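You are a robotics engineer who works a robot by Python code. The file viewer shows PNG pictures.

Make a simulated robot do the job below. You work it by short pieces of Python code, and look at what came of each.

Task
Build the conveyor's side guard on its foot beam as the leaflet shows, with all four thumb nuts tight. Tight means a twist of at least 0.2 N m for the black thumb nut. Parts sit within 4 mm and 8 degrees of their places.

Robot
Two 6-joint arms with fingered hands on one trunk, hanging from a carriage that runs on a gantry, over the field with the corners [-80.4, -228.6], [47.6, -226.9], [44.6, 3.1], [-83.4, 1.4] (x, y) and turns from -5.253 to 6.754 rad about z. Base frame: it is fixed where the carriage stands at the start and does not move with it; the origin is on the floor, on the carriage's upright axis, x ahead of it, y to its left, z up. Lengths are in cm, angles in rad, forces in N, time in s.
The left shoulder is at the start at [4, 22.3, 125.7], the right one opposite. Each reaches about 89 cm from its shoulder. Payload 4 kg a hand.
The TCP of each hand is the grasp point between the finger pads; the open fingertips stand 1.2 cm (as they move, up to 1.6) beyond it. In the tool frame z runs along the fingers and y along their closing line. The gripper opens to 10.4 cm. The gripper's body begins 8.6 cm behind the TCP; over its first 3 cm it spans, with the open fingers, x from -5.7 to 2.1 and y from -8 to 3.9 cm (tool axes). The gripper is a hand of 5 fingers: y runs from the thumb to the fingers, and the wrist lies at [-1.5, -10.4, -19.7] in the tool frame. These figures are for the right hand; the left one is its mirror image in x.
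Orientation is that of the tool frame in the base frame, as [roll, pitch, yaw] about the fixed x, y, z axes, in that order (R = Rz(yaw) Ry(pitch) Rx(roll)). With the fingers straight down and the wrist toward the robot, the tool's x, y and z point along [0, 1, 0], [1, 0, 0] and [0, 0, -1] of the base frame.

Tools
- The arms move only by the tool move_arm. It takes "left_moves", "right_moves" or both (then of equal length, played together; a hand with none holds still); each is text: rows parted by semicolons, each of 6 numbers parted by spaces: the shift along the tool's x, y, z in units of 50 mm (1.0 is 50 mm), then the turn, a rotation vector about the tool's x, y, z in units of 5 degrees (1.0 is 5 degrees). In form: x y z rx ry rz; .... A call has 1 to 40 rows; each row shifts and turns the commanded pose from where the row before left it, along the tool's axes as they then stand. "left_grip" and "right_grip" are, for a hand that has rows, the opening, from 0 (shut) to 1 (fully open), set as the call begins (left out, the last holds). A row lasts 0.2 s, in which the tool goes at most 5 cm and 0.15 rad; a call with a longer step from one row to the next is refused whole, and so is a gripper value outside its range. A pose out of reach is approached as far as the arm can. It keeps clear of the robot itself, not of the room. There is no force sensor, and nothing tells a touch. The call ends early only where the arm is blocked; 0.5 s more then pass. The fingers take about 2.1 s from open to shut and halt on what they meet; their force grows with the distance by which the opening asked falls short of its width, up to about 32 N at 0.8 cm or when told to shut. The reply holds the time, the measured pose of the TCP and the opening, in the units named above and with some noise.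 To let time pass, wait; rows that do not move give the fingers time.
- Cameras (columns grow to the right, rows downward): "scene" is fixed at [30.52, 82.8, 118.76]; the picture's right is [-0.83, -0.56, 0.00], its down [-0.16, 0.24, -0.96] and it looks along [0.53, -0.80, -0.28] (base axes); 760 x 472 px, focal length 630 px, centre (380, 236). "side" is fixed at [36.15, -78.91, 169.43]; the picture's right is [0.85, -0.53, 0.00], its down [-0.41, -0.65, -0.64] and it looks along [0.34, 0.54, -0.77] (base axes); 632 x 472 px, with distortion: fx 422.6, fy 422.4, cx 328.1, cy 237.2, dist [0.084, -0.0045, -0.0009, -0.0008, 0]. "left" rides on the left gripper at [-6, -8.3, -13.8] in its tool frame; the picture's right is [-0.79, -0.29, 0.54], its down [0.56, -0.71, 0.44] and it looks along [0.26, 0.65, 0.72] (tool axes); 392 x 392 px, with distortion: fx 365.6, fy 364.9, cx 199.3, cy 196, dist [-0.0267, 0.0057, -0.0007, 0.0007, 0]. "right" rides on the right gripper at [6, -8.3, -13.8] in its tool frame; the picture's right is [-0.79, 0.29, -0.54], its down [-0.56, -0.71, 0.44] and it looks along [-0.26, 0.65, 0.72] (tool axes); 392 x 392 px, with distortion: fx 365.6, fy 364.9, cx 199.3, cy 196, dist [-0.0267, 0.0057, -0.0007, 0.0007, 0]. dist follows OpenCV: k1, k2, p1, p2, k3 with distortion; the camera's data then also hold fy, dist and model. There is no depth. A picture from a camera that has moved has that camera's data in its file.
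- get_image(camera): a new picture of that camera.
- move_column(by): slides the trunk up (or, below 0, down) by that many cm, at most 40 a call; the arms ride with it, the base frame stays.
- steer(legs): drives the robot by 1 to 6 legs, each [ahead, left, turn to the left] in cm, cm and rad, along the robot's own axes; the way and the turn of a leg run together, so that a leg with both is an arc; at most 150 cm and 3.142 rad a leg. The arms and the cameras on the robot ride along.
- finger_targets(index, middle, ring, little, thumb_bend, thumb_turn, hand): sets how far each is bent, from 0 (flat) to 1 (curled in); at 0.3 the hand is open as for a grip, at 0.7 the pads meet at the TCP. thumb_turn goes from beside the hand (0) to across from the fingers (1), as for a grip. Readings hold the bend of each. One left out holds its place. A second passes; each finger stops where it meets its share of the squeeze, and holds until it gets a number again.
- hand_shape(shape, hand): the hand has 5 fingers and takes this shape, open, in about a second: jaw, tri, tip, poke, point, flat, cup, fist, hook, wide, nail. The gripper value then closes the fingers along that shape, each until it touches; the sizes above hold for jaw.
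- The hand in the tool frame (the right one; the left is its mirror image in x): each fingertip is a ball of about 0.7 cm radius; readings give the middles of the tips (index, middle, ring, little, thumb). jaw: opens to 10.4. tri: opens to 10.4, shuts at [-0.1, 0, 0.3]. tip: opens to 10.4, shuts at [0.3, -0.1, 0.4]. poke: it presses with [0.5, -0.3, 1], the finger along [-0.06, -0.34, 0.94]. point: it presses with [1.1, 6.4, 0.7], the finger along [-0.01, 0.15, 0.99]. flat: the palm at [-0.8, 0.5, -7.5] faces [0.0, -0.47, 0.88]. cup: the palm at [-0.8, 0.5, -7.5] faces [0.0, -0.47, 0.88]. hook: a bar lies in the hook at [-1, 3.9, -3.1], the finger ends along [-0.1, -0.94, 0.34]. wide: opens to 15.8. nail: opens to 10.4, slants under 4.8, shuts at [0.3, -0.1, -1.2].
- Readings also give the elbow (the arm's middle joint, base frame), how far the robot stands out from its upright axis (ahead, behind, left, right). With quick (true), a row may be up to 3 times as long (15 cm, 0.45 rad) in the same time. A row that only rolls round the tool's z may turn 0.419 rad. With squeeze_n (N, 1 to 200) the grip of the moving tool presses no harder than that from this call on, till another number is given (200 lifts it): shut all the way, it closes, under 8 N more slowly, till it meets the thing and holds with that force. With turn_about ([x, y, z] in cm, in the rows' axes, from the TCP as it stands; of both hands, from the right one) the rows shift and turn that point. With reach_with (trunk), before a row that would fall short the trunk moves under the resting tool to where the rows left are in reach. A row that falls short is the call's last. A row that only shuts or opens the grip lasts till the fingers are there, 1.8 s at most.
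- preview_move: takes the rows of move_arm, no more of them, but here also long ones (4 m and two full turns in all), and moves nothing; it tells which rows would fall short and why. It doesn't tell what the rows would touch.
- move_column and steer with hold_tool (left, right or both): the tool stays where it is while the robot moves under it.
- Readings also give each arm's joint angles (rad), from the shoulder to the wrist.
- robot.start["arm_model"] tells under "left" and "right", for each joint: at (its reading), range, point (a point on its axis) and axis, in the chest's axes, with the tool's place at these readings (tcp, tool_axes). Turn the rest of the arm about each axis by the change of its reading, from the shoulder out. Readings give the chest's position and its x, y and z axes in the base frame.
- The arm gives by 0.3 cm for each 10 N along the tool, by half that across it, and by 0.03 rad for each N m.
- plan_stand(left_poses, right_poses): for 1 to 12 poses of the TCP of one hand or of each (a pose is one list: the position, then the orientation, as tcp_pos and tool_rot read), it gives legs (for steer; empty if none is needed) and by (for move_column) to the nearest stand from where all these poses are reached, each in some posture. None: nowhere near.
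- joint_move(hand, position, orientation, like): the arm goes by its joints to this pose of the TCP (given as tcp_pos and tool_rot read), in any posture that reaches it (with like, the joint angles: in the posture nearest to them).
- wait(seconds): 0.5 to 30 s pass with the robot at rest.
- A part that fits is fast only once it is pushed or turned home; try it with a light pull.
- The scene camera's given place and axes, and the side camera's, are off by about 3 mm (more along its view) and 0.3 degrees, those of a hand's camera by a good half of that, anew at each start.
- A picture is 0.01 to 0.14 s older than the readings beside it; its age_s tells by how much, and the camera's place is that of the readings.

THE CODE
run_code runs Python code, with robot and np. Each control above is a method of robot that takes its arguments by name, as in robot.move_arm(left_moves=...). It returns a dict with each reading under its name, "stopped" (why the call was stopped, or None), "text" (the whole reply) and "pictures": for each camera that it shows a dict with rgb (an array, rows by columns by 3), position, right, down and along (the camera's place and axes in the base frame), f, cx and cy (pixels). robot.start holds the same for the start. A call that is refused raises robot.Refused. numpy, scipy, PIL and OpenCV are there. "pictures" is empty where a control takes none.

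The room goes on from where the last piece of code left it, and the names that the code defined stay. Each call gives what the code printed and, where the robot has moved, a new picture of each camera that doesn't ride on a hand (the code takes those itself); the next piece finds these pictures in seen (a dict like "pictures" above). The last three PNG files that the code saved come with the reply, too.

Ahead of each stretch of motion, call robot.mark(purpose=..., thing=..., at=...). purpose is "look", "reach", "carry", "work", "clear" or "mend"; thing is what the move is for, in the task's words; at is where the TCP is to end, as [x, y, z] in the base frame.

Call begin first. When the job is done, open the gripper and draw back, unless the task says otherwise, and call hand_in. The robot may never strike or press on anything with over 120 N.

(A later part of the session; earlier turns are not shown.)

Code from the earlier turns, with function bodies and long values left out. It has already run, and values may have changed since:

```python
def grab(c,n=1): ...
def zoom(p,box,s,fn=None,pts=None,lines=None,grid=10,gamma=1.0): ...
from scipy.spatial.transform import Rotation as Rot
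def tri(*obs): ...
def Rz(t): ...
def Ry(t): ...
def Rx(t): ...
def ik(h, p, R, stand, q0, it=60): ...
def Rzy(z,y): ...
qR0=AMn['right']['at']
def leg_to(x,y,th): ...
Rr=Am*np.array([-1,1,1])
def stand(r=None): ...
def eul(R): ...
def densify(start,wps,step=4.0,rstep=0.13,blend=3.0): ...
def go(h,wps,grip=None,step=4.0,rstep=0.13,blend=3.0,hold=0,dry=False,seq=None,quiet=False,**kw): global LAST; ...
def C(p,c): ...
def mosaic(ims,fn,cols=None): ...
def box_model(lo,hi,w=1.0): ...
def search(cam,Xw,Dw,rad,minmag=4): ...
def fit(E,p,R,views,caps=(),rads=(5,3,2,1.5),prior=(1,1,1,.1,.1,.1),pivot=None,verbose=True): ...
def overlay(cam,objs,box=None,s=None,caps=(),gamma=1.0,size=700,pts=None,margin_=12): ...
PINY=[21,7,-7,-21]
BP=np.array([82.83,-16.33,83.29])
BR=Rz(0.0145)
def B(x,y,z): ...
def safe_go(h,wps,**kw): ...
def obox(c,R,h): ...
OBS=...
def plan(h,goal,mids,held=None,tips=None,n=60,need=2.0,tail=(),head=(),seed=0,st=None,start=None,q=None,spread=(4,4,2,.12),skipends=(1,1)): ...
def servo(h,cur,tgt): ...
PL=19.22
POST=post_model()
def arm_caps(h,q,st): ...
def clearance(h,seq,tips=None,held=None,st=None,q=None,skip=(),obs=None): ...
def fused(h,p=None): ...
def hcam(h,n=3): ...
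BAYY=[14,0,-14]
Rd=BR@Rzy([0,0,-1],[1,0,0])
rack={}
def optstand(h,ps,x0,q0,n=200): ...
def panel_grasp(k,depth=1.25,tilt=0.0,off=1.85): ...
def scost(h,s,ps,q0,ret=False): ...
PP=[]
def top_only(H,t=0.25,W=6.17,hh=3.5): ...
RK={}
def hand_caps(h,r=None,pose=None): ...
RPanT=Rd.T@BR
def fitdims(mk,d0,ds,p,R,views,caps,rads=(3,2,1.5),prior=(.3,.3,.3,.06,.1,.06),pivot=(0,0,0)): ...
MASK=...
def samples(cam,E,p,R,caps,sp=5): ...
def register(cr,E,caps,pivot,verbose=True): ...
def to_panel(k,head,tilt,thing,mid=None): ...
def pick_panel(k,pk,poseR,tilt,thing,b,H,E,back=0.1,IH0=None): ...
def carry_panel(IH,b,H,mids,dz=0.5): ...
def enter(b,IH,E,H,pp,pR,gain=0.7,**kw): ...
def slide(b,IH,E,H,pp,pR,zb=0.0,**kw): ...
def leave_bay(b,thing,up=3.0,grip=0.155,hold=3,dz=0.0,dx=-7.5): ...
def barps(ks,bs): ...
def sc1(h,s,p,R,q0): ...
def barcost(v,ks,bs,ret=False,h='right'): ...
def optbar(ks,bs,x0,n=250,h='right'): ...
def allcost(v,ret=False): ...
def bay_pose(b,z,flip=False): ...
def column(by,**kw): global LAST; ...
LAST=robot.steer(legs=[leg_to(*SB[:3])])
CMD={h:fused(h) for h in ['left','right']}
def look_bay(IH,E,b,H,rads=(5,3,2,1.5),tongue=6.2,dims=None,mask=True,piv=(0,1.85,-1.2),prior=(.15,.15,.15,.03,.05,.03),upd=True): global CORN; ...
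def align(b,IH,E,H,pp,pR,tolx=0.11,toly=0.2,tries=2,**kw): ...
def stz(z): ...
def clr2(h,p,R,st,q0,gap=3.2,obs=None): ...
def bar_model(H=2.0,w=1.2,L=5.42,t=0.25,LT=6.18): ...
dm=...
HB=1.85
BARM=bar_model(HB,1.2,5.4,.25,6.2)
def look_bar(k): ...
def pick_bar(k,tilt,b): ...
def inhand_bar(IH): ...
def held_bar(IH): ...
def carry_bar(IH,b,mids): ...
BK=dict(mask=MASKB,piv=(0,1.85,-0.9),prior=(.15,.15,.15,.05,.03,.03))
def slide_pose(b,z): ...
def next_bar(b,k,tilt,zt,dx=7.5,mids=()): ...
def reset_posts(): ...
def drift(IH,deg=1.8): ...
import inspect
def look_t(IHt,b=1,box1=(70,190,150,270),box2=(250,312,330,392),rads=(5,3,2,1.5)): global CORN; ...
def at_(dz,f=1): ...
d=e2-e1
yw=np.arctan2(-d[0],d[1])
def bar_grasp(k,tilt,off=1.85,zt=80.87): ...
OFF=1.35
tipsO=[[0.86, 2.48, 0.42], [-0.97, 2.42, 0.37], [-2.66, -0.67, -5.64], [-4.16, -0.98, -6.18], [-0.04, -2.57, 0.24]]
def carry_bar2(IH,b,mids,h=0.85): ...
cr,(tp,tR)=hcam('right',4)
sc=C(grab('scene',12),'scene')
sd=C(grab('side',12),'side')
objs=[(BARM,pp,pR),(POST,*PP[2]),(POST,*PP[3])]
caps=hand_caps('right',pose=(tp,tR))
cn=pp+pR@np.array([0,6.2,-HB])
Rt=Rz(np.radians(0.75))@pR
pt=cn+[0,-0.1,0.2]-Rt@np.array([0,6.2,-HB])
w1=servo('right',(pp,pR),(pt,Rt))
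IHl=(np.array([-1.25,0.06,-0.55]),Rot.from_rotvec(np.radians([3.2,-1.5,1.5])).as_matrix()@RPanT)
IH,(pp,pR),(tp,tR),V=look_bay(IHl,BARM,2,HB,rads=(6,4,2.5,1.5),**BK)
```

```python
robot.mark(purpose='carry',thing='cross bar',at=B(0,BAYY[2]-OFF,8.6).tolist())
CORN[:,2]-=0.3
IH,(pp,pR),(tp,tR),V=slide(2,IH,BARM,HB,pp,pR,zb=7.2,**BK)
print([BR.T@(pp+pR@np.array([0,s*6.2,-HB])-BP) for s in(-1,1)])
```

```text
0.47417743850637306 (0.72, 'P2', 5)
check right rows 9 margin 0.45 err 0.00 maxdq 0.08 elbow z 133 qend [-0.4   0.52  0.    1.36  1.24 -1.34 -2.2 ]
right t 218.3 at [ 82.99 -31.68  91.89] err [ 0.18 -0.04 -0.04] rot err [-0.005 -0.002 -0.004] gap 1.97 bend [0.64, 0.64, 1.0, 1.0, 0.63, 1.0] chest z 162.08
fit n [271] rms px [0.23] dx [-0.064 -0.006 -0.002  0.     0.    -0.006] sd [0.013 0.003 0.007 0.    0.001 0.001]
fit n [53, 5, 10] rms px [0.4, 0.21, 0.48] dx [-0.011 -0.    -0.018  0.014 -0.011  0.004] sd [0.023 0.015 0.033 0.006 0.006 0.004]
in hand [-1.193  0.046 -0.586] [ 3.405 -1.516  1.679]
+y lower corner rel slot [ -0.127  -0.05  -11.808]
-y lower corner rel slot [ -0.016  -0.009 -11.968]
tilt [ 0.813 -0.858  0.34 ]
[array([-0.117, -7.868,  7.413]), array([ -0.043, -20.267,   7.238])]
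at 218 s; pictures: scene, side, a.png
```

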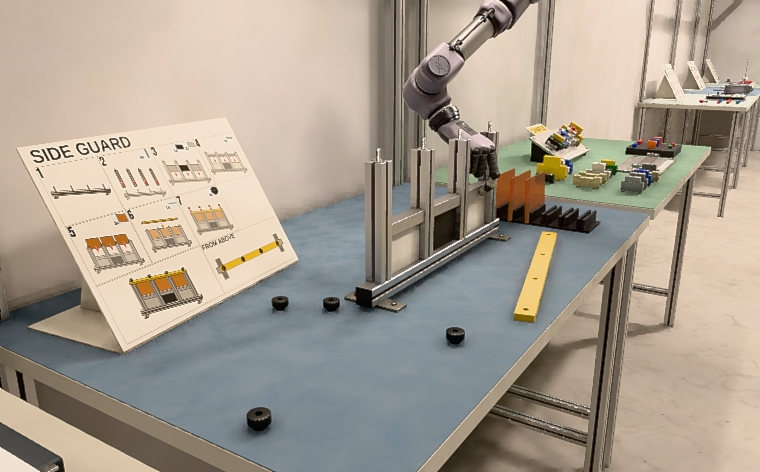

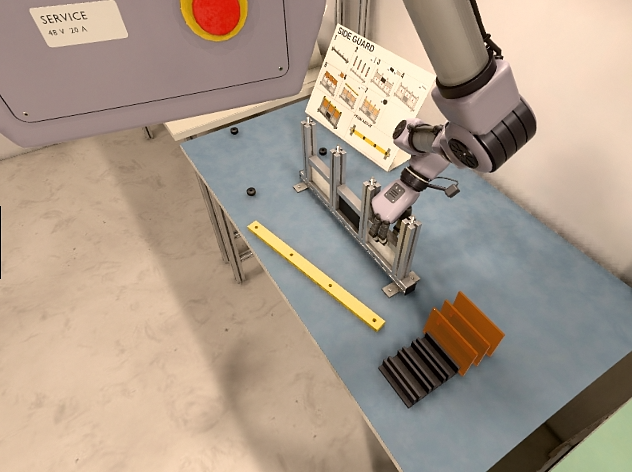

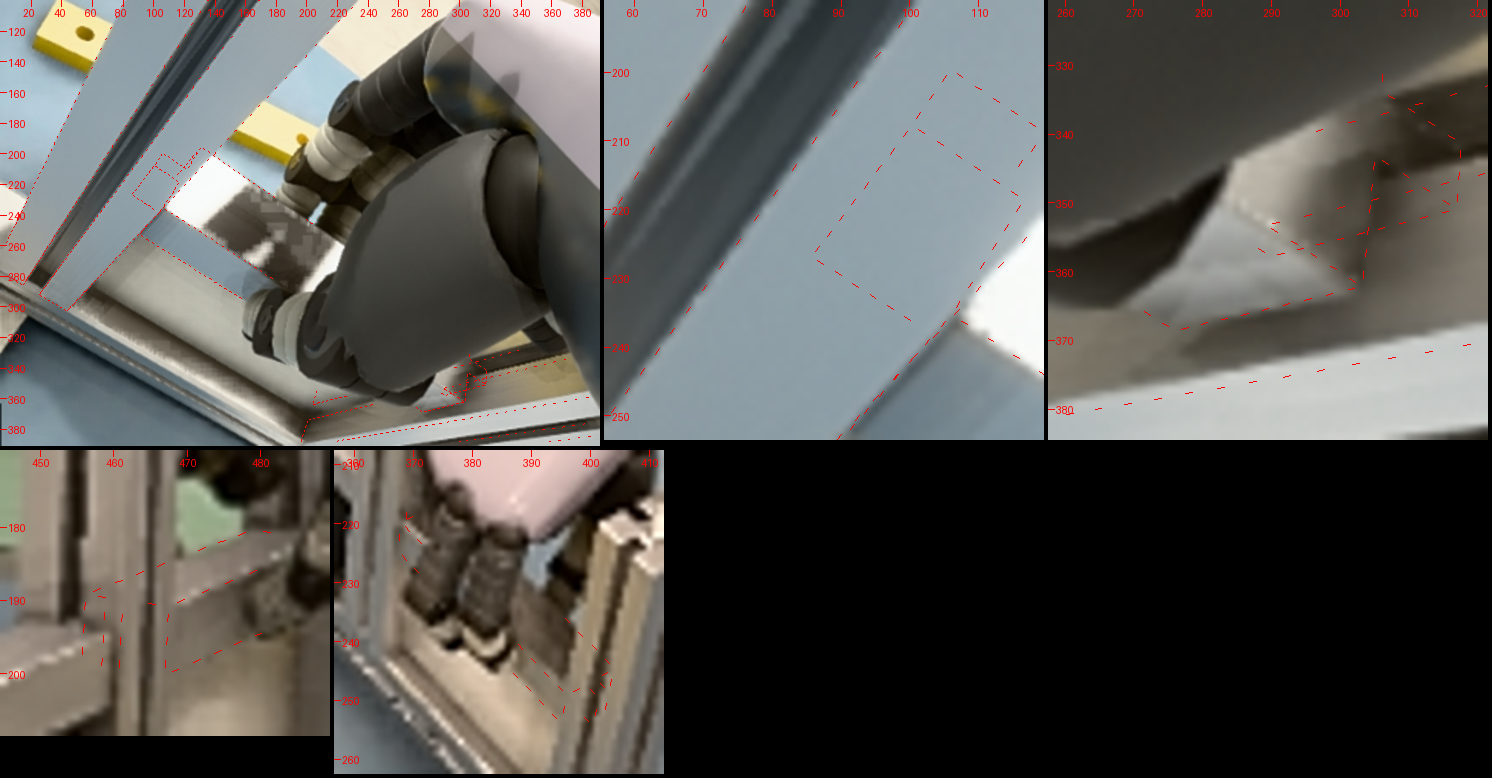

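```python
OBS['bar2']=obox(B(0,BAYY[2],8.25),BR,(1.2,5.4,.95))
print(rack,RK);print({k:(np.round(v[0],1),v[2]) for k,v in OBS.items()})
```

```text
{'W1': (array([ 67.436, -57.58 ,  87.37 ]), 0.0125, 12.3), 'W2': (array([ 71.469, -57.592,  87.37 ]), 0.0125, 12.3), 'K': (array([ 75.47 , -57.586,  87.37 ]), 0.0125, 12.3), 'O1': (array([ 79.442, -57.417,  90.37 ]), 0.0125, 12.3), 'O2': (array([ 83.441, -57.356,  90.37 ]), 0.0125, 12.3), 'O3': (array([ 87.486, -57.312,  90.37 ]), 0.0125, 12.3)} {'W1': (array([ 67.434, -57.601,  87.382]), array([[ 1.   , -0.014, -0.003],
       [ 0.014,  1.   , -0.   ],
       [ 0.003,  0.   ,  1.   ]])), 'W2': (array([ 71.453, -57.548,  87.356]), array([[ 1.   , -0.012, -0.009],
       [ 0.012,  1.   ,  0.   ],
       [ 0.009, -0.   ,  1.   ]])), 'K': (array([ 75.453, -57.534,  87.4  ]), array([[ 1.   , -0.018,  0.002],
       [ 0.018,  1.   , -0.001],
       [-0.002,  0.001,  1.   ]])), 'O1': (array([ 79.442, -57.417,  90.371]), array([[ 1.   , -0.016,  0.006],
       [ 0.016,  1.   , -0.   ],
       [-0.006,  0.   ,  1.   ]])), 'O2': (array([ 83.441, -57.356,  90.392]), array([[ 1.   , -0.01 ,  0.007],
       [ 0.01 ,  1.   , -0.   ],
       [-0.007,  0.   ,  1.   ]])), 'O3': (array([ 87.486, -57.312,  90.371]), array([[ 1.   , -0.011, -0.004],
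       [ 0.011,  1.   , -0.   ],
       [ 0.004,  0.   ,  1.   ]]))}
{'table': (array([ 92. , -15. ,  77.8]), array([36., 60.,  2.])), 'beam': (array([ 82.8, -16.3,  81.6]), array([ 1.5, 25. ,  1.7])), 'leaflet': (array([110.6,  18.8,  93.4]), array([21.065, 15.165,  0.3  ])), 'P3': (array([ 83.1, -37.3,  92.9]), array([1.5 , 1.5 , 9.61])), 'P2': (array([ 82.9, -23.3,  92.9]), array([1.5 , 1.5 , 9.61])), 'P1': (array([82.7, -9.3, 92.9]), array([1.5 , 1.5 , 9.61])), 'P0': (array([82.5,  4.7, 92.9]), array([1.5 , 1.5 , 9.61])), 'wall': (array([131., -20., 120.]), array([  3.5, 100. ,  60. ])), 'S0': (array([ 82.5,   4.7, 103.6]), array([0.3, 0.3, 1.1])), 'S1': (array([ 82.7,  -9.3, 103.6]), array([0.3, 0.3, 1.1])), 'S2': (array([ 82.9, -23.3, 103.6]), array([0.3, 0.3, 1.1])), 'S3': (array([ 83.1, -37.3, 103.6]), array([0.3, 0.3, 1.1])), 'O1': (array([ 79.4, -57.4,  85.1]), array([0.27, 6.2 , 5.26])), 'O2': (array([ 83.4, -57.4,  85.1]), array([0.27, 6.2 , 5.26])), 'O3': (array([ 87.5, -57.3,  85.1]), array([0.27, 6.2 , 5.26])), 'low2': (array([ 83. , -30.3,  86.8]), array([0.27, 6.2 , 3.5 ])), 'low1': (array([ 82.8, -16.3,  86.8]), array([0.27, 6.2 , 3.5 ])), 'low0': (array([82.6, -2.3, 86.8]), array([0.27, 6.2 , 3.5 ])), 'bar0': (array([82.6, -2.3, 91.4]), array([1.2 , 5.4 , 0.95])), 'bar1': (array([ 82.8, -16.3,  91.4]), array([1.2 , 5.4 , 0.95])), 'bar2': (array([ 83. , -30.3,  91.5]), array([1.2 , 5.4 , 0.95]))}
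at 218 s; pictures: none, as the robot has not moved
```

```python
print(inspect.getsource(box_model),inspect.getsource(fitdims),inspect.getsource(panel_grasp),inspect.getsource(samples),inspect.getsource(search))
sc=C(grab('scene',10),'scene');sd=C(grab('side',10),'side')
mosaic([zoom(sc,(500,220,580,330),8,None,grid=10),zoom(sd,(240,210,395,340),6.5,None,grid=10)],'a.png',2)
```

```text
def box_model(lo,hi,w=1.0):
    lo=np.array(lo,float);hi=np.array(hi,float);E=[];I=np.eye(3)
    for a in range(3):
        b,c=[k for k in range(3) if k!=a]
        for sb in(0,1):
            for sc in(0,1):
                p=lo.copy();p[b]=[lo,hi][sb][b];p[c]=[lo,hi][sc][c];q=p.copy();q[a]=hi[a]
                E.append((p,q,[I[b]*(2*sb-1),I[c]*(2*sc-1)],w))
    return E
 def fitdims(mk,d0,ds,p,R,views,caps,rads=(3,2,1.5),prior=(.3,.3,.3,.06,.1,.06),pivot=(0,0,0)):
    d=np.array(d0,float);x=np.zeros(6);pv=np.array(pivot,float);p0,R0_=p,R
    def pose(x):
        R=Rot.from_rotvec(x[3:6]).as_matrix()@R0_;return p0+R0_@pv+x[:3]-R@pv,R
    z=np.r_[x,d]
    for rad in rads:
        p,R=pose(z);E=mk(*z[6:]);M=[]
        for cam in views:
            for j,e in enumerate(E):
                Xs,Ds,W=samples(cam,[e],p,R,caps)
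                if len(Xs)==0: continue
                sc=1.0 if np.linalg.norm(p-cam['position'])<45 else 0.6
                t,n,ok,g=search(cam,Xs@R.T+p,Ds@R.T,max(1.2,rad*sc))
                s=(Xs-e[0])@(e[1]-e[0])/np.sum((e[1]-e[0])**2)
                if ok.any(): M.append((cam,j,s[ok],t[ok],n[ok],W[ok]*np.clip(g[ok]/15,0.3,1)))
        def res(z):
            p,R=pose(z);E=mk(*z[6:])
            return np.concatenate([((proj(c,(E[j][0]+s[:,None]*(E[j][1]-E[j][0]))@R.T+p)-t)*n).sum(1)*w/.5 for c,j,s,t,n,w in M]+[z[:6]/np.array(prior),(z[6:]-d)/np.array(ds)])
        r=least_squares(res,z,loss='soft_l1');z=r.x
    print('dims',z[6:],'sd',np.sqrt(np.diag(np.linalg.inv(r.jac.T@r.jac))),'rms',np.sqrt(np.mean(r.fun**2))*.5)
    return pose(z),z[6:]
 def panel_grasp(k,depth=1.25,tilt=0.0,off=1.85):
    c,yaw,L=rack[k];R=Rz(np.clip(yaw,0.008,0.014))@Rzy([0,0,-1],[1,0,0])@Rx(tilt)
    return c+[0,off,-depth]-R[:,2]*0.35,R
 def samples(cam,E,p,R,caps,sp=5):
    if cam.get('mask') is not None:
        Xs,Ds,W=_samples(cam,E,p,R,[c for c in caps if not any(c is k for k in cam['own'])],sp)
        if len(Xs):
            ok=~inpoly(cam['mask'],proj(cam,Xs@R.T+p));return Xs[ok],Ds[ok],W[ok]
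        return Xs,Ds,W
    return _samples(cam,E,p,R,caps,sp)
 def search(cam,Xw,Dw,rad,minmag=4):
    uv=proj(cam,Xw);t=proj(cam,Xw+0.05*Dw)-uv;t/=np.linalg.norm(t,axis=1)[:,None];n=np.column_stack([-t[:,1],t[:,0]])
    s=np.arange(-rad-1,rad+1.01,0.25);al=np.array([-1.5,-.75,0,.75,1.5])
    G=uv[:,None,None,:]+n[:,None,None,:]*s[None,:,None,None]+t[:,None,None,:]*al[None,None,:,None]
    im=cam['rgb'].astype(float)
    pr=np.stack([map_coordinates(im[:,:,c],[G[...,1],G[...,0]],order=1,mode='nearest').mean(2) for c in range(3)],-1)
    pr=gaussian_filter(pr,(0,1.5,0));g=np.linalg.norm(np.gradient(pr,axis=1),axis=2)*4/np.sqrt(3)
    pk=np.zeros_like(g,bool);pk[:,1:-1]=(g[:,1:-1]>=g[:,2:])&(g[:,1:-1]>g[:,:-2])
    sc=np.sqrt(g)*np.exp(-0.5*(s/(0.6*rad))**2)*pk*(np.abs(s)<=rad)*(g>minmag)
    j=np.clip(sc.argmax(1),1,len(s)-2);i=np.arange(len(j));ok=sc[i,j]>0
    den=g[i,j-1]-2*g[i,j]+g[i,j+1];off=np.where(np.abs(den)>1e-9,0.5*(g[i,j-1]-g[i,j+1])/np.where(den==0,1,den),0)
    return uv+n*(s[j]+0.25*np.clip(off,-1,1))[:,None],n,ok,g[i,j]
at 218 s; pictures: a.png
```

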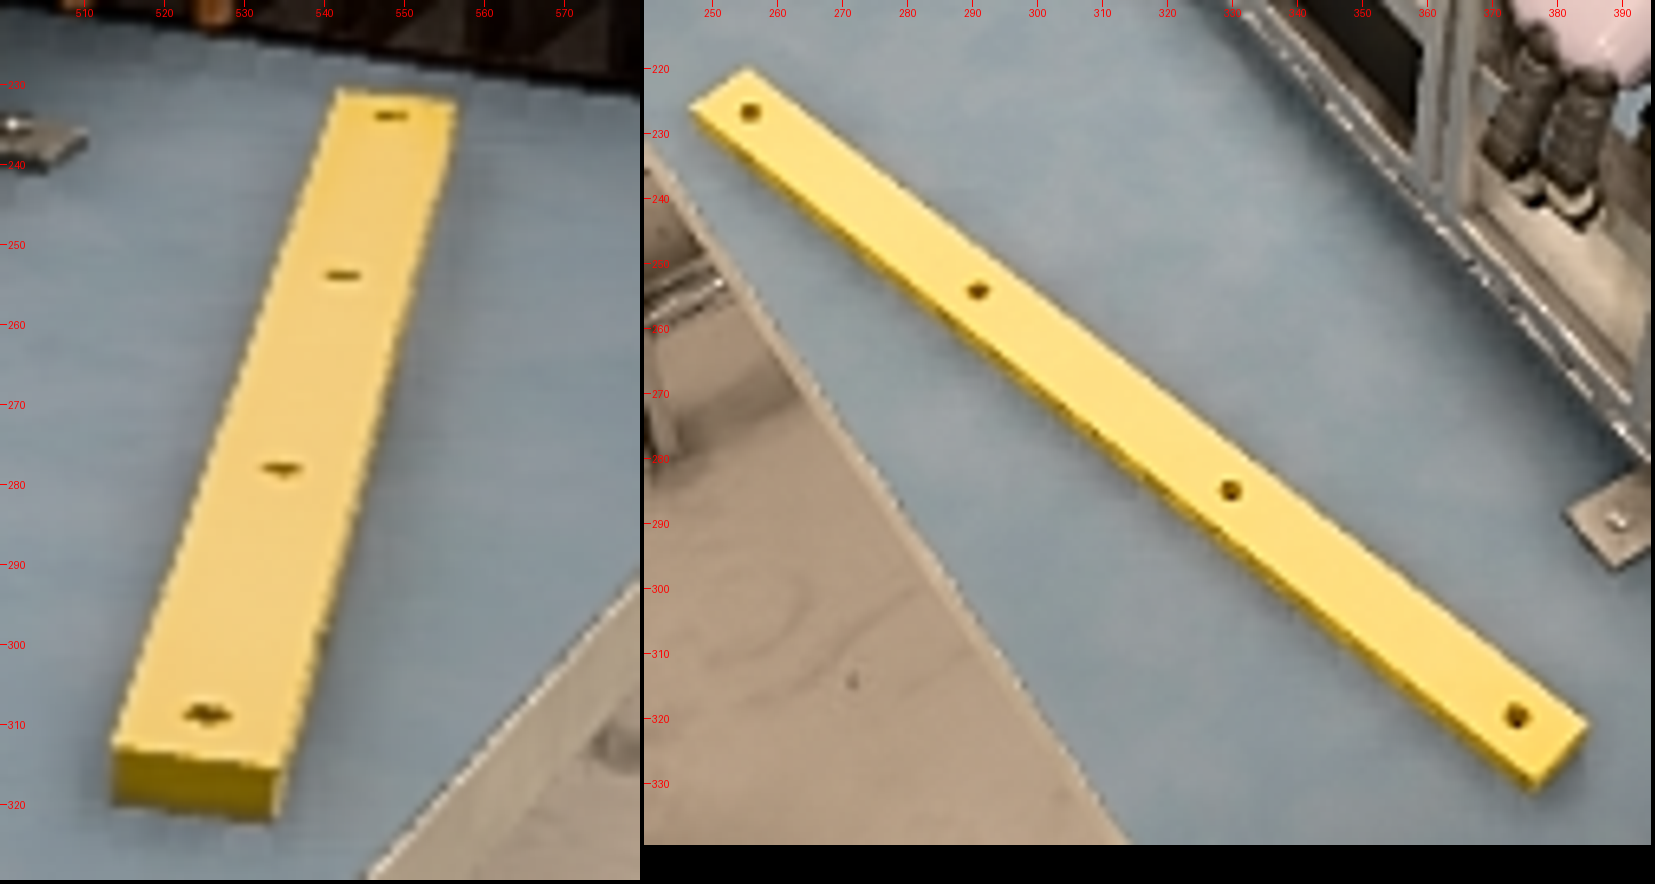

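```python
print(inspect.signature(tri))
def blob(cam,uv,r=3.5):
    im=cam['rgb'].astype(float)[:,:,:2].mean(2);u,v=np.array(uv,float)
    for it in range(3):
        yy,xx=np.mgrid[int(v-r-1):int(v+r+3),int(u-r-1):int(u+r+3)];m=(xx-u)**2+(yy-v)**2<=r*r
        a=im[yy,xx];w=np.clip(np.percentile(a[m],75)-a-8,0,None)*m;u,v=(w*xx).sum()/w.sum(),(w*yy).sum()/w.sum()
    return np.array([u,v])
hs=[(525.3,308.5),(534.6,278),(542.3,253.8),(548.3,233.8)];hd=[(255.8,226.5),(290.8,254.2),(329.8,284.8),(373.8,319.5)]
H_=[]
for a_,b_ in zip(hs,hd):
    ua,ub=blob(sc,a_),blob(sd,b_);t=tri([sc,sd],[ua,ub]) if True else None
    print(ua.round(2),ub.round(2),t);H_.append(t[0] if isinstance(t,tuple) else t)
H_=np.array(H_);print(np.linalg.norm(np.diff(H_,axis=0),axis=1))
mkr=lambda w,l,h: box_model((-w,-l,-h),(w,l,0))
d=H_[0]-H_[3];yw=np.arctan2(-d[0],d[1])
(pr,Rr),dm=fitdims(mkr,(1.55,22.6,1.2),(.2,.5,.2),H_.mean(0),Rz(yw),[sc,sd],[],prior=(.3,.3,.3,.003,.003,.02));print(pr,eul(Rr),yw,H_.mean(0))
mosaic([overlay(v,[(mkr(*dm),pr,Rr)],size=900) for v in(sc,sd)],'a.png',2)
```

```text
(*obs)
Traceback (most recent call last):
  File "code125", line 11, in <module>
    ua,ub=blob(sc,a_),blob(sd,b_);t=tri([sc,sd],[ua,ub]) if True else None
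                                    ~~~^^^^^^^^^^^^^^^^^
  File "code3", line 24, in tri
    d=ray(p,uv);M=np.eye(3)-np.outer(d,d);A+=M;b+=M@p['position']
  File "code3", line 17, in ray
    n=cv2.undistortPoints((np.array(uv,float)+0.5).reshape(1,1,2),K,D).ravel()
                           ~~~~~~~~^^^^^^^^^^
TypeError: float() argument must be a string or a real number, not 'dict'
at 218 s; pictures: none, as the robot has not moved
```

```python
H_=[]
for a_,b_ in zip(hs,hd):
    ua,ub=blob(sc,a_),blob(sd,b_);t=tri((sc,ua),(sd,ub))
    print(ua.round(2),ub.round(2),t);H_.append(t[0] if isinstance(t,tuple) else t)
H_=np.array(H_);print(np.linalg.norm(np.diff(H_,axis=0),axis=1))
mkr=lambda w,l,h: box_model((-w,-l,-h),(w,l,0))
d=H_[0]-H_[3];yw=np.arctan2(-d[0],d[1])
(pr,Rr),dm=fitdims(mkr,(1.55,22.6,1.2),(.2,.5,.2),H_.mean(0),Rz(yw),[sc,sd],[],prior=(.3,.3,.3,.003,.003,.02));print(pr,eul(Rr),yw,H_.mean(0))
mosaic([overlay(v,[(mkr(*dm),pr,Rr)],size=900) for v in(sc,sd)],'a.png',2)
```

```text
[525.4  308.82] [255.88 226.84] (array([60.607, -2.578, 81.071]), array([-0.038, -0.021, -0.056,  0.059]))
[534.79 278.17] [290.99 254.32] (array([ 64.134, -16.151,  81.04 ]), array([-0.047, -0.027, -0.058,  0.062]))
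[542.32 253.98] [329.83 285.07] (array([ 67.624, -29.712,  81.013]), array([-0.001, -0.001, -0.001,  0.001]))
[548.7  230.14] [373.87 319.82] (array([ 71.064, -43.553,  81.773]), array([ 0.708,  0.428,  0.62 , -0.688]))
[14.024 14.003 14.282]
dims [ 1.546 23.077  1.118] sd [0.027 0.063 0.041 0.002 0.003 0.001 0.012 0.067 0.048] rms 0.2906012067650081
[ 65.852 -22.851  81.072] [ 0.    -0.001  0.253] 0.2498766279193261 [ 65.857 -22.999  81.224]
at 218 s; pictures: a.png
```

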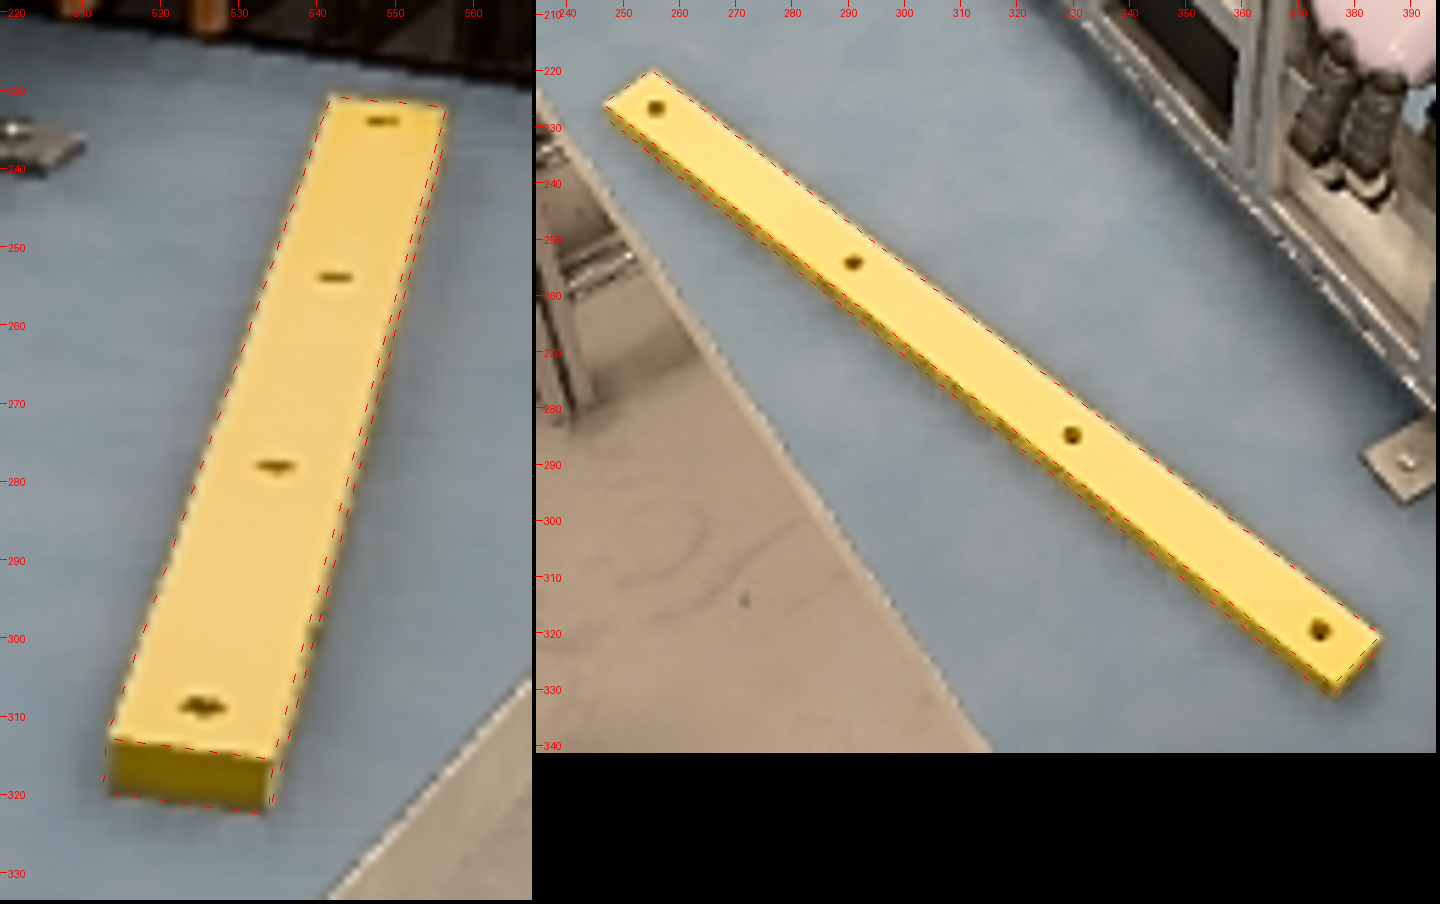

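```python
RAIL=box_model((-1.5,-23,-1.2),(1.5,23,0));RP=(np.array([65.87,-22.92,81.04]),Rz(0.252))
OBS['rail']=obox(RP[0]-[0,0,.6],RP[1],(1.5,23,.6))
Rdt=Rd@Rx(-0.08)
psO=[(rack[k][0]+[0,1.85,dz],Rdt) for k in('O1','O3') for dz in(-0.9,6)]+[(np.array([77,-50,112.]),Rdt)]+[(B(0,BAYY[b]+1.85,z),Rdt) for b in(2,1,0) for z in(32,18)]
Rrl=RP[1]@Rzy([0,0,-1],[1,0,0])
psR=[(B(0,0,24),Rd),(B(0,0,20.5),Rd),(RP[0]+[0,0,26],Rrl),(RP[0]+[0,0,10],Rrl),(RP[0]+[0,0,.3],Rrl)]
q0_=ik('right',*psO[0],(11.3,-23.7,0.67,146),qR0,100)[0];print(q0_)
print(np.round(scost('right',(11.3,-23.7,0.67,146),psO+psR,q0_,True),2))
SO=optstand('right',psO+psR,[11.3,-23.7,0.67,146],q0_)
SO2=optstand('right',psO,[11.3,-23.7,0.67,146],q0_)
```

```text
[-0.357  0.81   0.     1.269  0.237 -0.419  0.949]
[ 0.19  0.21  0.21  0.29 -1.26  0.56  0.71  0.58  0.57  0.34  0.37  0.63  0.63  0.45  0.57  0.37]
[ 15.89 -25.8    0.54 150.22] 0.036 [0.23 0.34 0.21 0.35 0.04 0.62 0.59 0.23 0.25 0.13 0.04 0.31 0.31 0.04 0.21 0.25]
[ 16.62 -26.51   0.52 149.03] 0.082 [0.27 0.38 0.25 0.38 0.08 0.57 0.56 0.18 0.19 0.08 0.08]
at 218 s; pictures: none, as the robot has not moved
```

```python
def psO_(mid): return [(rack[k][0]+[0,1.85,dz],Rdt) for k in('O1','O3') for dz in(-0.9,6,10)]+[(np.array(m,float),Rdt) for m in mid]+[(B(0,BAYY[b]+1.85,z),Rdt) for b in(2,1,0) for z in(32,18)]
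mid=[(78,-47,103),(76,-38,107),(76,-30,113)]
print(np.round(scost('right',(11.3,-23.7,0.67,146),psO_(mid)+psR,q0_,True),2))
SO=optstand('right',psO_(mid)+psR,[11.3,-23.7,0.67,148],q0_,n=250)
```

```text
[ 0.19  0.21 -0.25  0.21  0.29  0.25 -0.12  0.39  0.53  0.56  0.71  0.58  0.57  0.34  0.37  0.63  0.63  0.45  0.57  0.37]
[ 13.47 -25.44   0.61 147.65] 0.228 [0.23 0.31 0.23 0.23 0.34 0.39 0.42 0.6  0.54 0.57 0.69 0.42 0.41 0.23 0.23 0.48 0.49 0.28 0.36 0.32]
at 218 s; pictures: none, as the robot has not moved
```

```python
pc,Rc=CMD['right']
top=np.array([pc[0]+1.0,pc[1],107.6])
seq=densify(CMD['right'],[(pc+[0,0,2.5],Rc,1.6),(pc+[0.3,0,10],Rc,3.5),(top,Rc,3.5)],blend=2)
w,dq,cl,q=clearance('right',seq,tips=tipsO);print(w,dq,cl,q)
# ride-along check
st0=stand();leg=leg_to(*SO[:3]);print(leg)
def ride(p,R,st0,st1):
    A=Rz(st1[2]-st0[2]);return np.r_[st1[:2],st1[3]]+A@(p-np.r_[st0[:2],st0[3]]),A@R
def arc(st0,leg,s):
    t=leg[2]*s;M=np.array([[np.sin(t)/t,-(1-np.cos(t))/t],[(1-np.cos(t))/t,np.sin(t)/t]]) if abs(t)>1e-5 else np.eye(2)
    d=Rz(st0[2])[:2,:2]@M@(np.array(leg[:2])*s);return (st0[0]+d[0],st0[1]+d[1],st0[2]+t,st0[3])
for s in np.linspace(0.02,1,9):
    st=arc(st0,leg,s);pr_=ride(top,Rc,st0,st);pl_=ride(*CMD['left'],st0,st)
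    print(np.round(st,2),pr_[0].round(1),clearance('right',[pr_],tips=tipsO,st=st,q=q)[2],pl_[0].round(1),clearance('left',[pl_],st=st)[2])
st1=(SO[0],SO[1],SO[2],st0[3]);start=ride(top,Rc,st0,st1)
pW,RW=panel_grasp('O1',tilt=-0.08);dzc=st0[3]-SO[3]
goal=(pW+[0,0,3.2+dzc],RW)
print(np.degrees(Rot.from_matrix(goal[1]@start[1].T).as_rotvec()))
seq2=densify(start,[goal],rstep=0.145);r=clearance('right',seq2,tips=tipsO,st=st1,q=q);print(len(seq2),r[0],r[1],min(r[2]),r[3])
```

```text
0.28697443127270195 0.20477933283361327 [(0.22, 'bar2', 0), (0.83, 'P2', 1), (1.14, 'P2', 2), (2.52, 'P3', 3), (2.86, 'P3', 4), (4.48, 'S3', 5)] [-0.865  1.14   0.     1.985  1.674 -0.964 -1.845]
[-6.820985370520314, 31.84847582671787, -0.7836413967183906]
[ 42.57 -36.82   1.37 162.08] [ 83.2 -32.3 107.6] [(4.19, 'S3', 0)] [  3.1  14.4 121.8] [(65.14, 'table', 0)]
[ 38.58 -36.69   1.28 162.08] [ 79.5 -36.1 107.6] [(1.77, 'S3', 0)] [  4.2  18.1 121.8] [(63.96, 'table', 0)]
[ 34.63 -36.17   1.18 162.08] [ 75.4 -39.5 107.6] [(4.94, 'S3', 0)] [  5.7  21.6 121.8] [(62.51, 'table', 0)]
[ 30.74 -35.28   1.09 162.08] [ 71.  -42.5 107.6] [(9.34, 'P3', 0)] [  7.5  25.  121.8] [(60.8, 'table', 0)]
[ 26.96 -34.02   0.99 162.08] [ 66.4 -45.  107.6] [(14.36, 'P3', 0)] [  9.6  28.2 121.8] [(58.86, 'table', 0)]
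[ 23.31 -32.4    0.89 162.08] [ 61.5 -47.2 107.6] [(19.38, 'P3', 0)] [ 12.   31.2 121.8] [(56.73, 'table', 0)]
[ 19.84 -30.44   0.8  162.08] [ 56.4 -48.8 107.6] [(23.97, 'P3', 0)] [ 14.7  34.  121.8] [(54.46, 'table', 0)]
[ 16.57 -28.15   0.7  162.08] [ 51.2 -49.9 107.6] [(26.52, 'table', 0)] [ 17.6  36.5 121.8] [(52.08, 'table', 0)]
[ 13.54 -25.56   0.61 162.08] [ 45.9 -50.6 107.6] [(27.58, 'table', 0)] [ 20.7  38.7 121.8] [(49.66, 'table', 0)]
[   2.057   -1.453 -137.031]
17 -0.008497090385195333 0.7356778370972954 (14.7, 'P3', 13) [-0.333  0.769  0.     1.416  0.193 -0.548  0.914]
at 218 s; pictures: none, as the robot has not moved
```

```python
robot.mark(purpose='clear',thing='cross bar',at=top.tolist())
go('right',[(pc+[0,0,0.1],Rc)],grip=0.34,hold=2)
print(LAST['right_fingertips'])
safe_go('right',None,seq=seq)
robot.mark(purpose='reach',thing='orange panel',at=pW.tolist())
LAST=robot.steer(legs=[leg_to(*SO[:3])]);print(LAST['stopped'],LAST['robot x, y, heading'])
CMD={h:fused(h) for h in ['left','right']};FLIP=0
print(CMD['right'][0],LAST['right_joint angles'])
sc=C(grab('scene',8),'scene');sd=C(grab('side',8),'side')
objs=[]
for b in range(3):
    p,R=fit(BARM,B(0,BAYY[b],9.15),BR,[sc,sd],[(B(0,y,1.5),B(0,y,PL-1),1.7) for y in PINY],rads=(3,2,1.5),prior=(.05,.05,.3,.02,.01,.005));print(b,BR.T@(p-BP),np.degrees(eul(BR.T@R)));objs.append((BARM,p,R))
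mosaic([zoom(sc,(355,110,515,310),5,None,grid=20),zoom(sd,(285,105,435,305),5,None,grid=20)],'a.png',2)
```

```text
check right rows 3 margin 0.67 err 0.00 maxdq 0.01 elbow z 133 qend [-0.41  0.52  0.    1.37  1.24 -1.34 -2.19]
right t 219.9 at [ 83.02 -31.73  91.91] err [ 0.21 -0.08 -0.12] rot err [-0.003 -0.003 -0.001] gap 3.82 bend [0.57, 0.57, 0.95, 0.97, 0.54, 1.0] chest z 162.08
[[0.86, 2.46, 0.33], [-1.0, 2.46, 0.43], [-2.61, -0.69, -5.63], [-4.27, -0.92, -6.23], [-0.03, -2.65, 0.23]]
check right rows 6 margin 0.29 err 0.00 maxdq 0.20 elbow z 134 qend [-0.86  1.14  0.    1.99  1.67 -0.96 -1.84]
right t 221.6 at [ 83.98 -31.53 107.81] err [0.16 0.12 0.21] rot err [-0.004  0.002 -0.002] gap 3.83 bend [0.57, 0.57, 0.95, 0.96, 0.54, 1.0] chest z 162.07
None [13.7, -25.63, 0.6]
[ 46.269 -50.756 107.745] [-0.867, 1.152, 0.0, 1.988, 1.686, -0.956, -1.843]
fit n [24, 18] rms px [0.19, 0.13] dx [ 0.017  0.005 -0.122 -0.003 -0.006 -0.   ] sd [0.038 0.047 0.036 0.008 0.012 0.005]
0 [ 0.017 14.004  9.028] [-0.195 -0.368 -0.006]
fit n [16, 20] rms px [0.18, 0.19] dx [-0.006 -0.008 -0.122 -0.007 -0.003 -0.001] sd [0.037 0.048 0.039 0.008 0.01  0.005]
1 [-0.006 -0.007  9.028] [-0.428 -0.178 -0.045]
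fit n [13, 23] rms px [0.25, 0.17] dx [ 0.011 -0.001 -0.154 -0.017 -0.003 -0.001] sd [0.037 0.046 0.048 0.01  0.01  0.005]
2 [  0.011 -14.001   8.996] [-0.968 -0.145 -0.047]
at 224 s; pictures: scene, side, a.png
```

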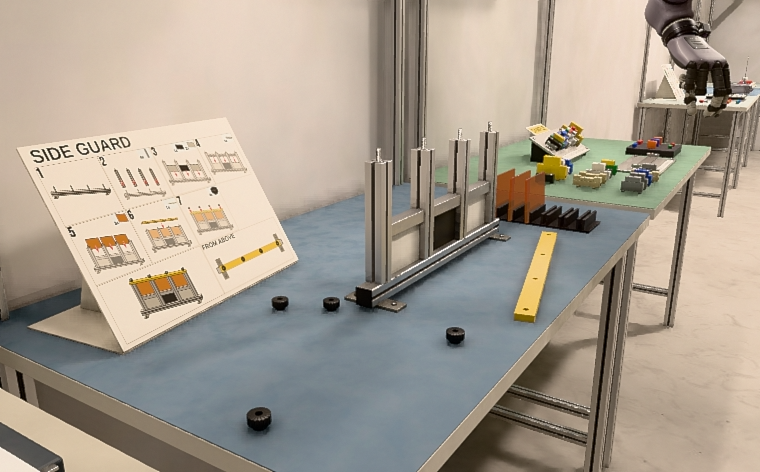

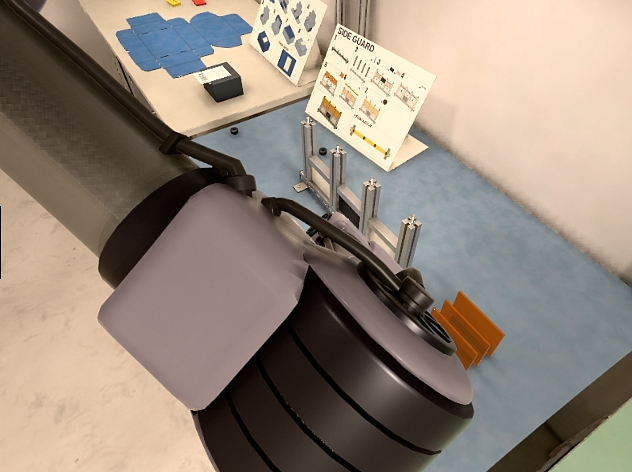

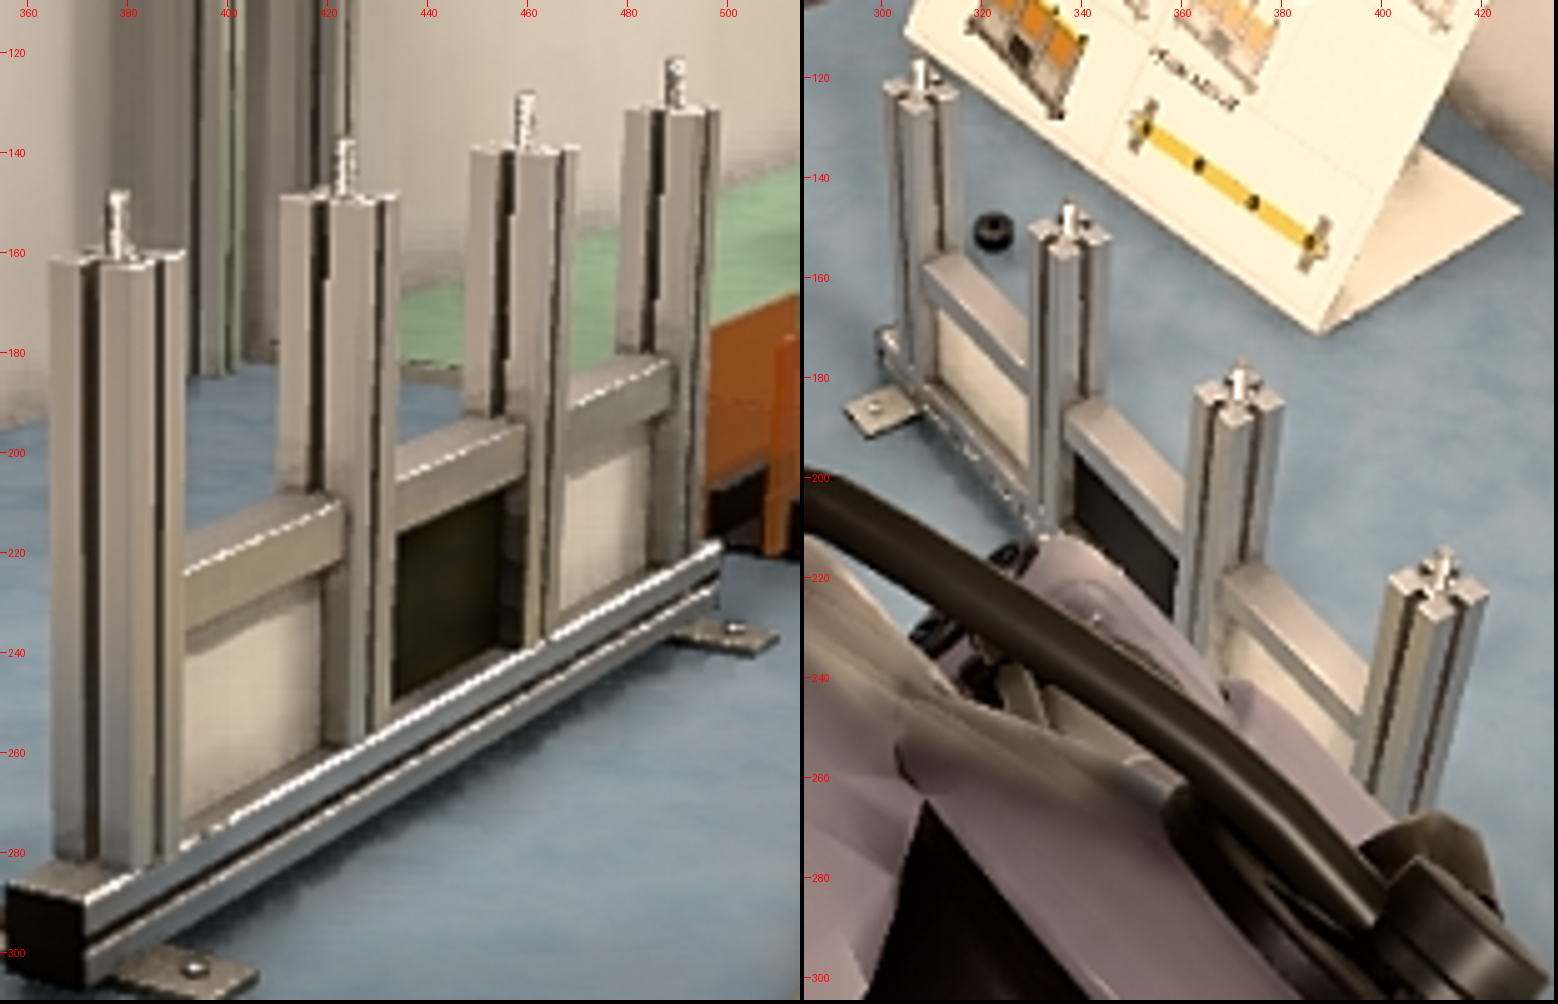

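```python
for b in range(3): OBS['bar%d'%b]=obox(B(0,BAYY[b],8.05),BR,(1.2,5.4,.97))
dzc=LAST['chest position'][2]-SO[3]
goal=(pW+[0,0,3.2+dzc],RW)
seq2=plan('right',goal,[[57,-52,104,.35],[69,-54,104,.7]],n=70,spread=(3,3,2,.1))
r=clearance('right',seq2);print(len(seq2),r[0],r[1],min(r[2]),r[3])
q=np.array(LAST['right_joint angles']);st=stand();els=[]
for p,R in seq2:
    q,e=ik('right',p,R,st,q,25);els.append(min(np.linalg.norm(c[0]-np.array([36.15,-78.91,169.43])) for c in arm_caps('right',q,st)))
print(np.round(els))
```

```text
plan [19.27  0.25  0.3 ] (10.99, 'P3', 11) [[59.54, -50.27, 103.29, 0.25], [74.58, -51.96, 104.37, 0.59]]
19 0.25083058126218327 0.29859456532787326 (10.99, 'P3', 11) [-0.328  0.759  0.     1.426  0.187 -0.558  0.905]
[22. 24. 25. 27. 28. 29. 29. 30. 30. 31. 31. 31. 31. 32. 32. 33. 34. 35. 35.]
at 224 s; pictures: none, as the robot has not moved
```

```python
safe_go('right',None,seq=seq2,grip=0.155)
c2=[clearance('right',[(CMD['right'][0]-[0,0,d],RW)],st=stz(LAST['chest position'][2]-d))[2][0] for d in np.linspace(0,dzc,4)];print(c2)
if min(c2)[0]>1:
    column(-dzc)
def look_rack(k):
    cr,poseR=hcam('right',3);caps=hand_caps('right',pose=poseR);cr['mask']=MASK['right'];cr['own']=caps
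    p,R=fit(top_only(7,.26,6.21),*RK[k],[cr],caps,rads=(4,3,2,1.5),prior=(.2,.2,.03,.005,.02,.02));print(k,p,eul(R),'tool',poseR[0],'cmd',CMD['right'][0],'fused',fused('right')[0])
    Sx=C(grab('scene',3),'scene')
    mosaic([overlay(cr,[(top_only(7,.26,6.21),p,R)],box=(0,0,392,392),size=800,caps=caps),zoom(Sx,(480,110,620,240),6.1,grid=20)],'a.png')
    return p,poseR
pk,poseR=look_rack('O1');print(LAST['right_fingertips'])
```

```text
check right rows 19 margin 0.37 err 0.00 maxdq 0.30 elbow z 137 qend [-0.33  0.76  0.    1.43  0.19 -0.56  0.91]
right t 228.4 at [ 79.22 -55.38 107.16] err [-0.19  0.18  0.14] rot err [ 0.    -0.001 -0.003] gap 1.48 bend [0.64, 0.64, 0.95, 0.96, 0.64, 1.0] chest z 162.0
[(15.29, 'O1', 0), (10.53, 'O1', 0), (5.8, 'O1', 0), (1.28, 'O1', 0)]
column 162.0 -> 147.58 None []
  right err [-0.15  0.11  0.22]
fit n [34] rms px [0.38] dx [ 0.095  0.008  0.002 -0.002  0.004  0.001] sd [0.023 0.01  0.03  0.005 0.02  0.004]
O1 [ 79.537 -57.409  90.373] [-0.002  0.01   0.017] tool [ 79.266 -55.453  92.819] cmd [ 79.414 -55.567  92.598] fused [ 79.266 -55.453  92.819]
[[0.69, 1.47, 0.41], [-1.02, 1.41, 0.42], [-2.58, -0.68, -5.48], [-4.27, -0.98, -6.16], [0.07, -1.56, 0.28]]
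at 231 s; pictures: scene, side, a.png
```

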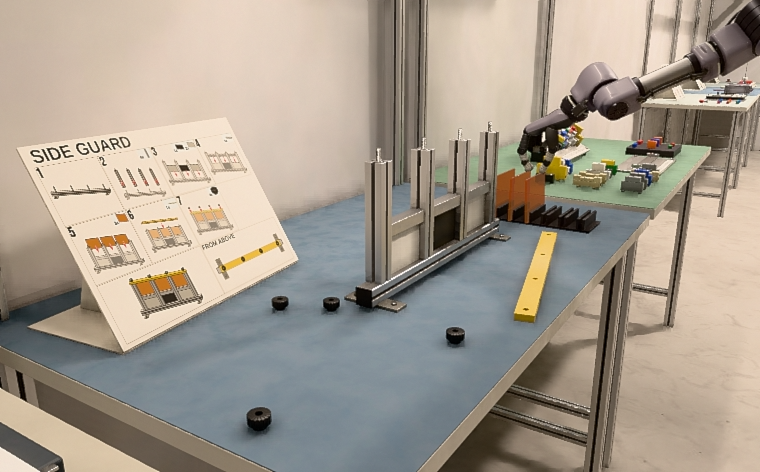

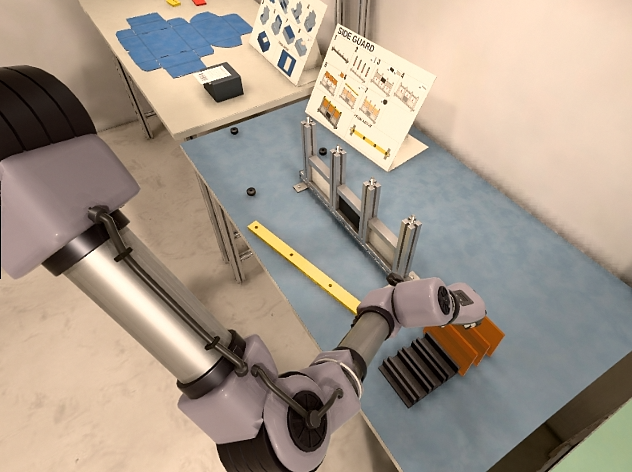

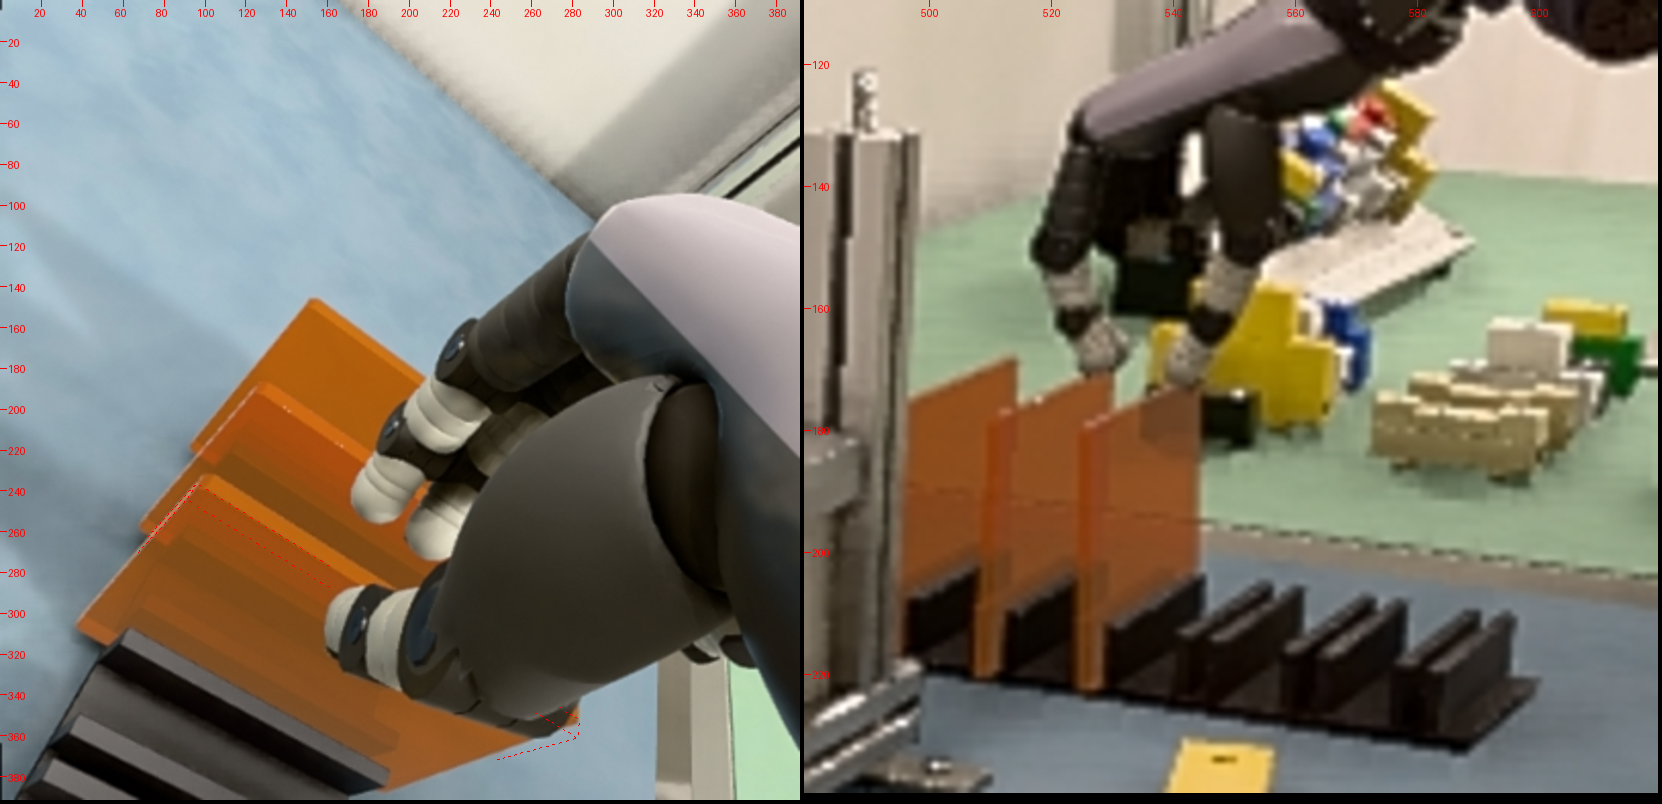

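```python
cr,poseR=hcam('right',3);caps=hand_caps('right',pose=poseR);cr['mask']=MASK['right'];cr['own']=caps
sc=C(grab('scene',8),'scene')
objs=[]
for k,dx in(('O1',0.55),('O2',0.1),('O3',0.1)):
    p,R=fit(top_only(7,.26,6.21),RK[k][0]+[dx,0,0],RK[k][1]@Ry(dx/9),[cr],caps,rads=(3,2,1.5),prior=(.2,.2,.03,.005,.02,.02));print(k,p,eul(R));objs.append((top_only(7,.26,6.21),p,R))
    p2,R2=fit(top_only(7,.26,6.21),p,R,[sc],caps,rads=(2,1.5),prior=(.2,.05,.03,.005,.02,.02));print('  scene',p2,eul(R2))
mosaic([overlay(cr,objs,box=(20,130,300,392),size=900,caps=caps),overlay(sc,objs,box=(490,160,555,230),size=800)],'a.png')
```

```text
fit n [57] rms px [0.5] dx [ 0.042  0.002 -0.012 -0.004  0.011 -0.002] sd [0.019 0.015 0.03  0.005 0.012 0.003]
O1 [ 80.034 -57.415  90.359] [-0.004  0.078  0.013]
fit n [14] rms px [0.38] dx [-0.03  -0.001  0.001  0.001  0.001  0.003] sd [0.061 0.05  0.028 0.005 0.019 0.009]
  scene [ 80.004 -57.416  90.36 ] [-0.002  0.079  0.016]
fit n [36] rms px [0.34] dx [-0.136  0.003 -0.003 -0.003  0.001 -0.001] sd [0.049 0.015 0.03  0.005 0.018 0.01 ]
O2 [ 83.404 -57.353  90.389] [-0.002  0.019  0.009]
fit n [13] rms px [0.37] dx [0.056 0.    0.001 0.    0.002 0.005] sd [0.072 0.05  0.028 0.005 0.019 0.011]
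  scene [ 83.46  -57.353  90.39 ] [-0.002  0.022  0.014]
fit n [39] rms px [0.25] dx [-0.162 -0.051 -0.004 -0.003  0.007  0.001] sd [0.05  0.013 0.03  0.005 0.019 0.01 ]
O3 [ 87.423 -57.363  90.367] [-0.003  0.014  0.012]
fit n [14] rms px [0.36] dx [ 0.16   0.003  0.001  0.001  0.001 -0.004] sd [0.068 0.05  0.028 0.005 0.019 0.01 ]
  scene [ 87.584 -57.361  90.368] [-0.002  0.015  0.008]
at 231 s; pictures: a.png
```

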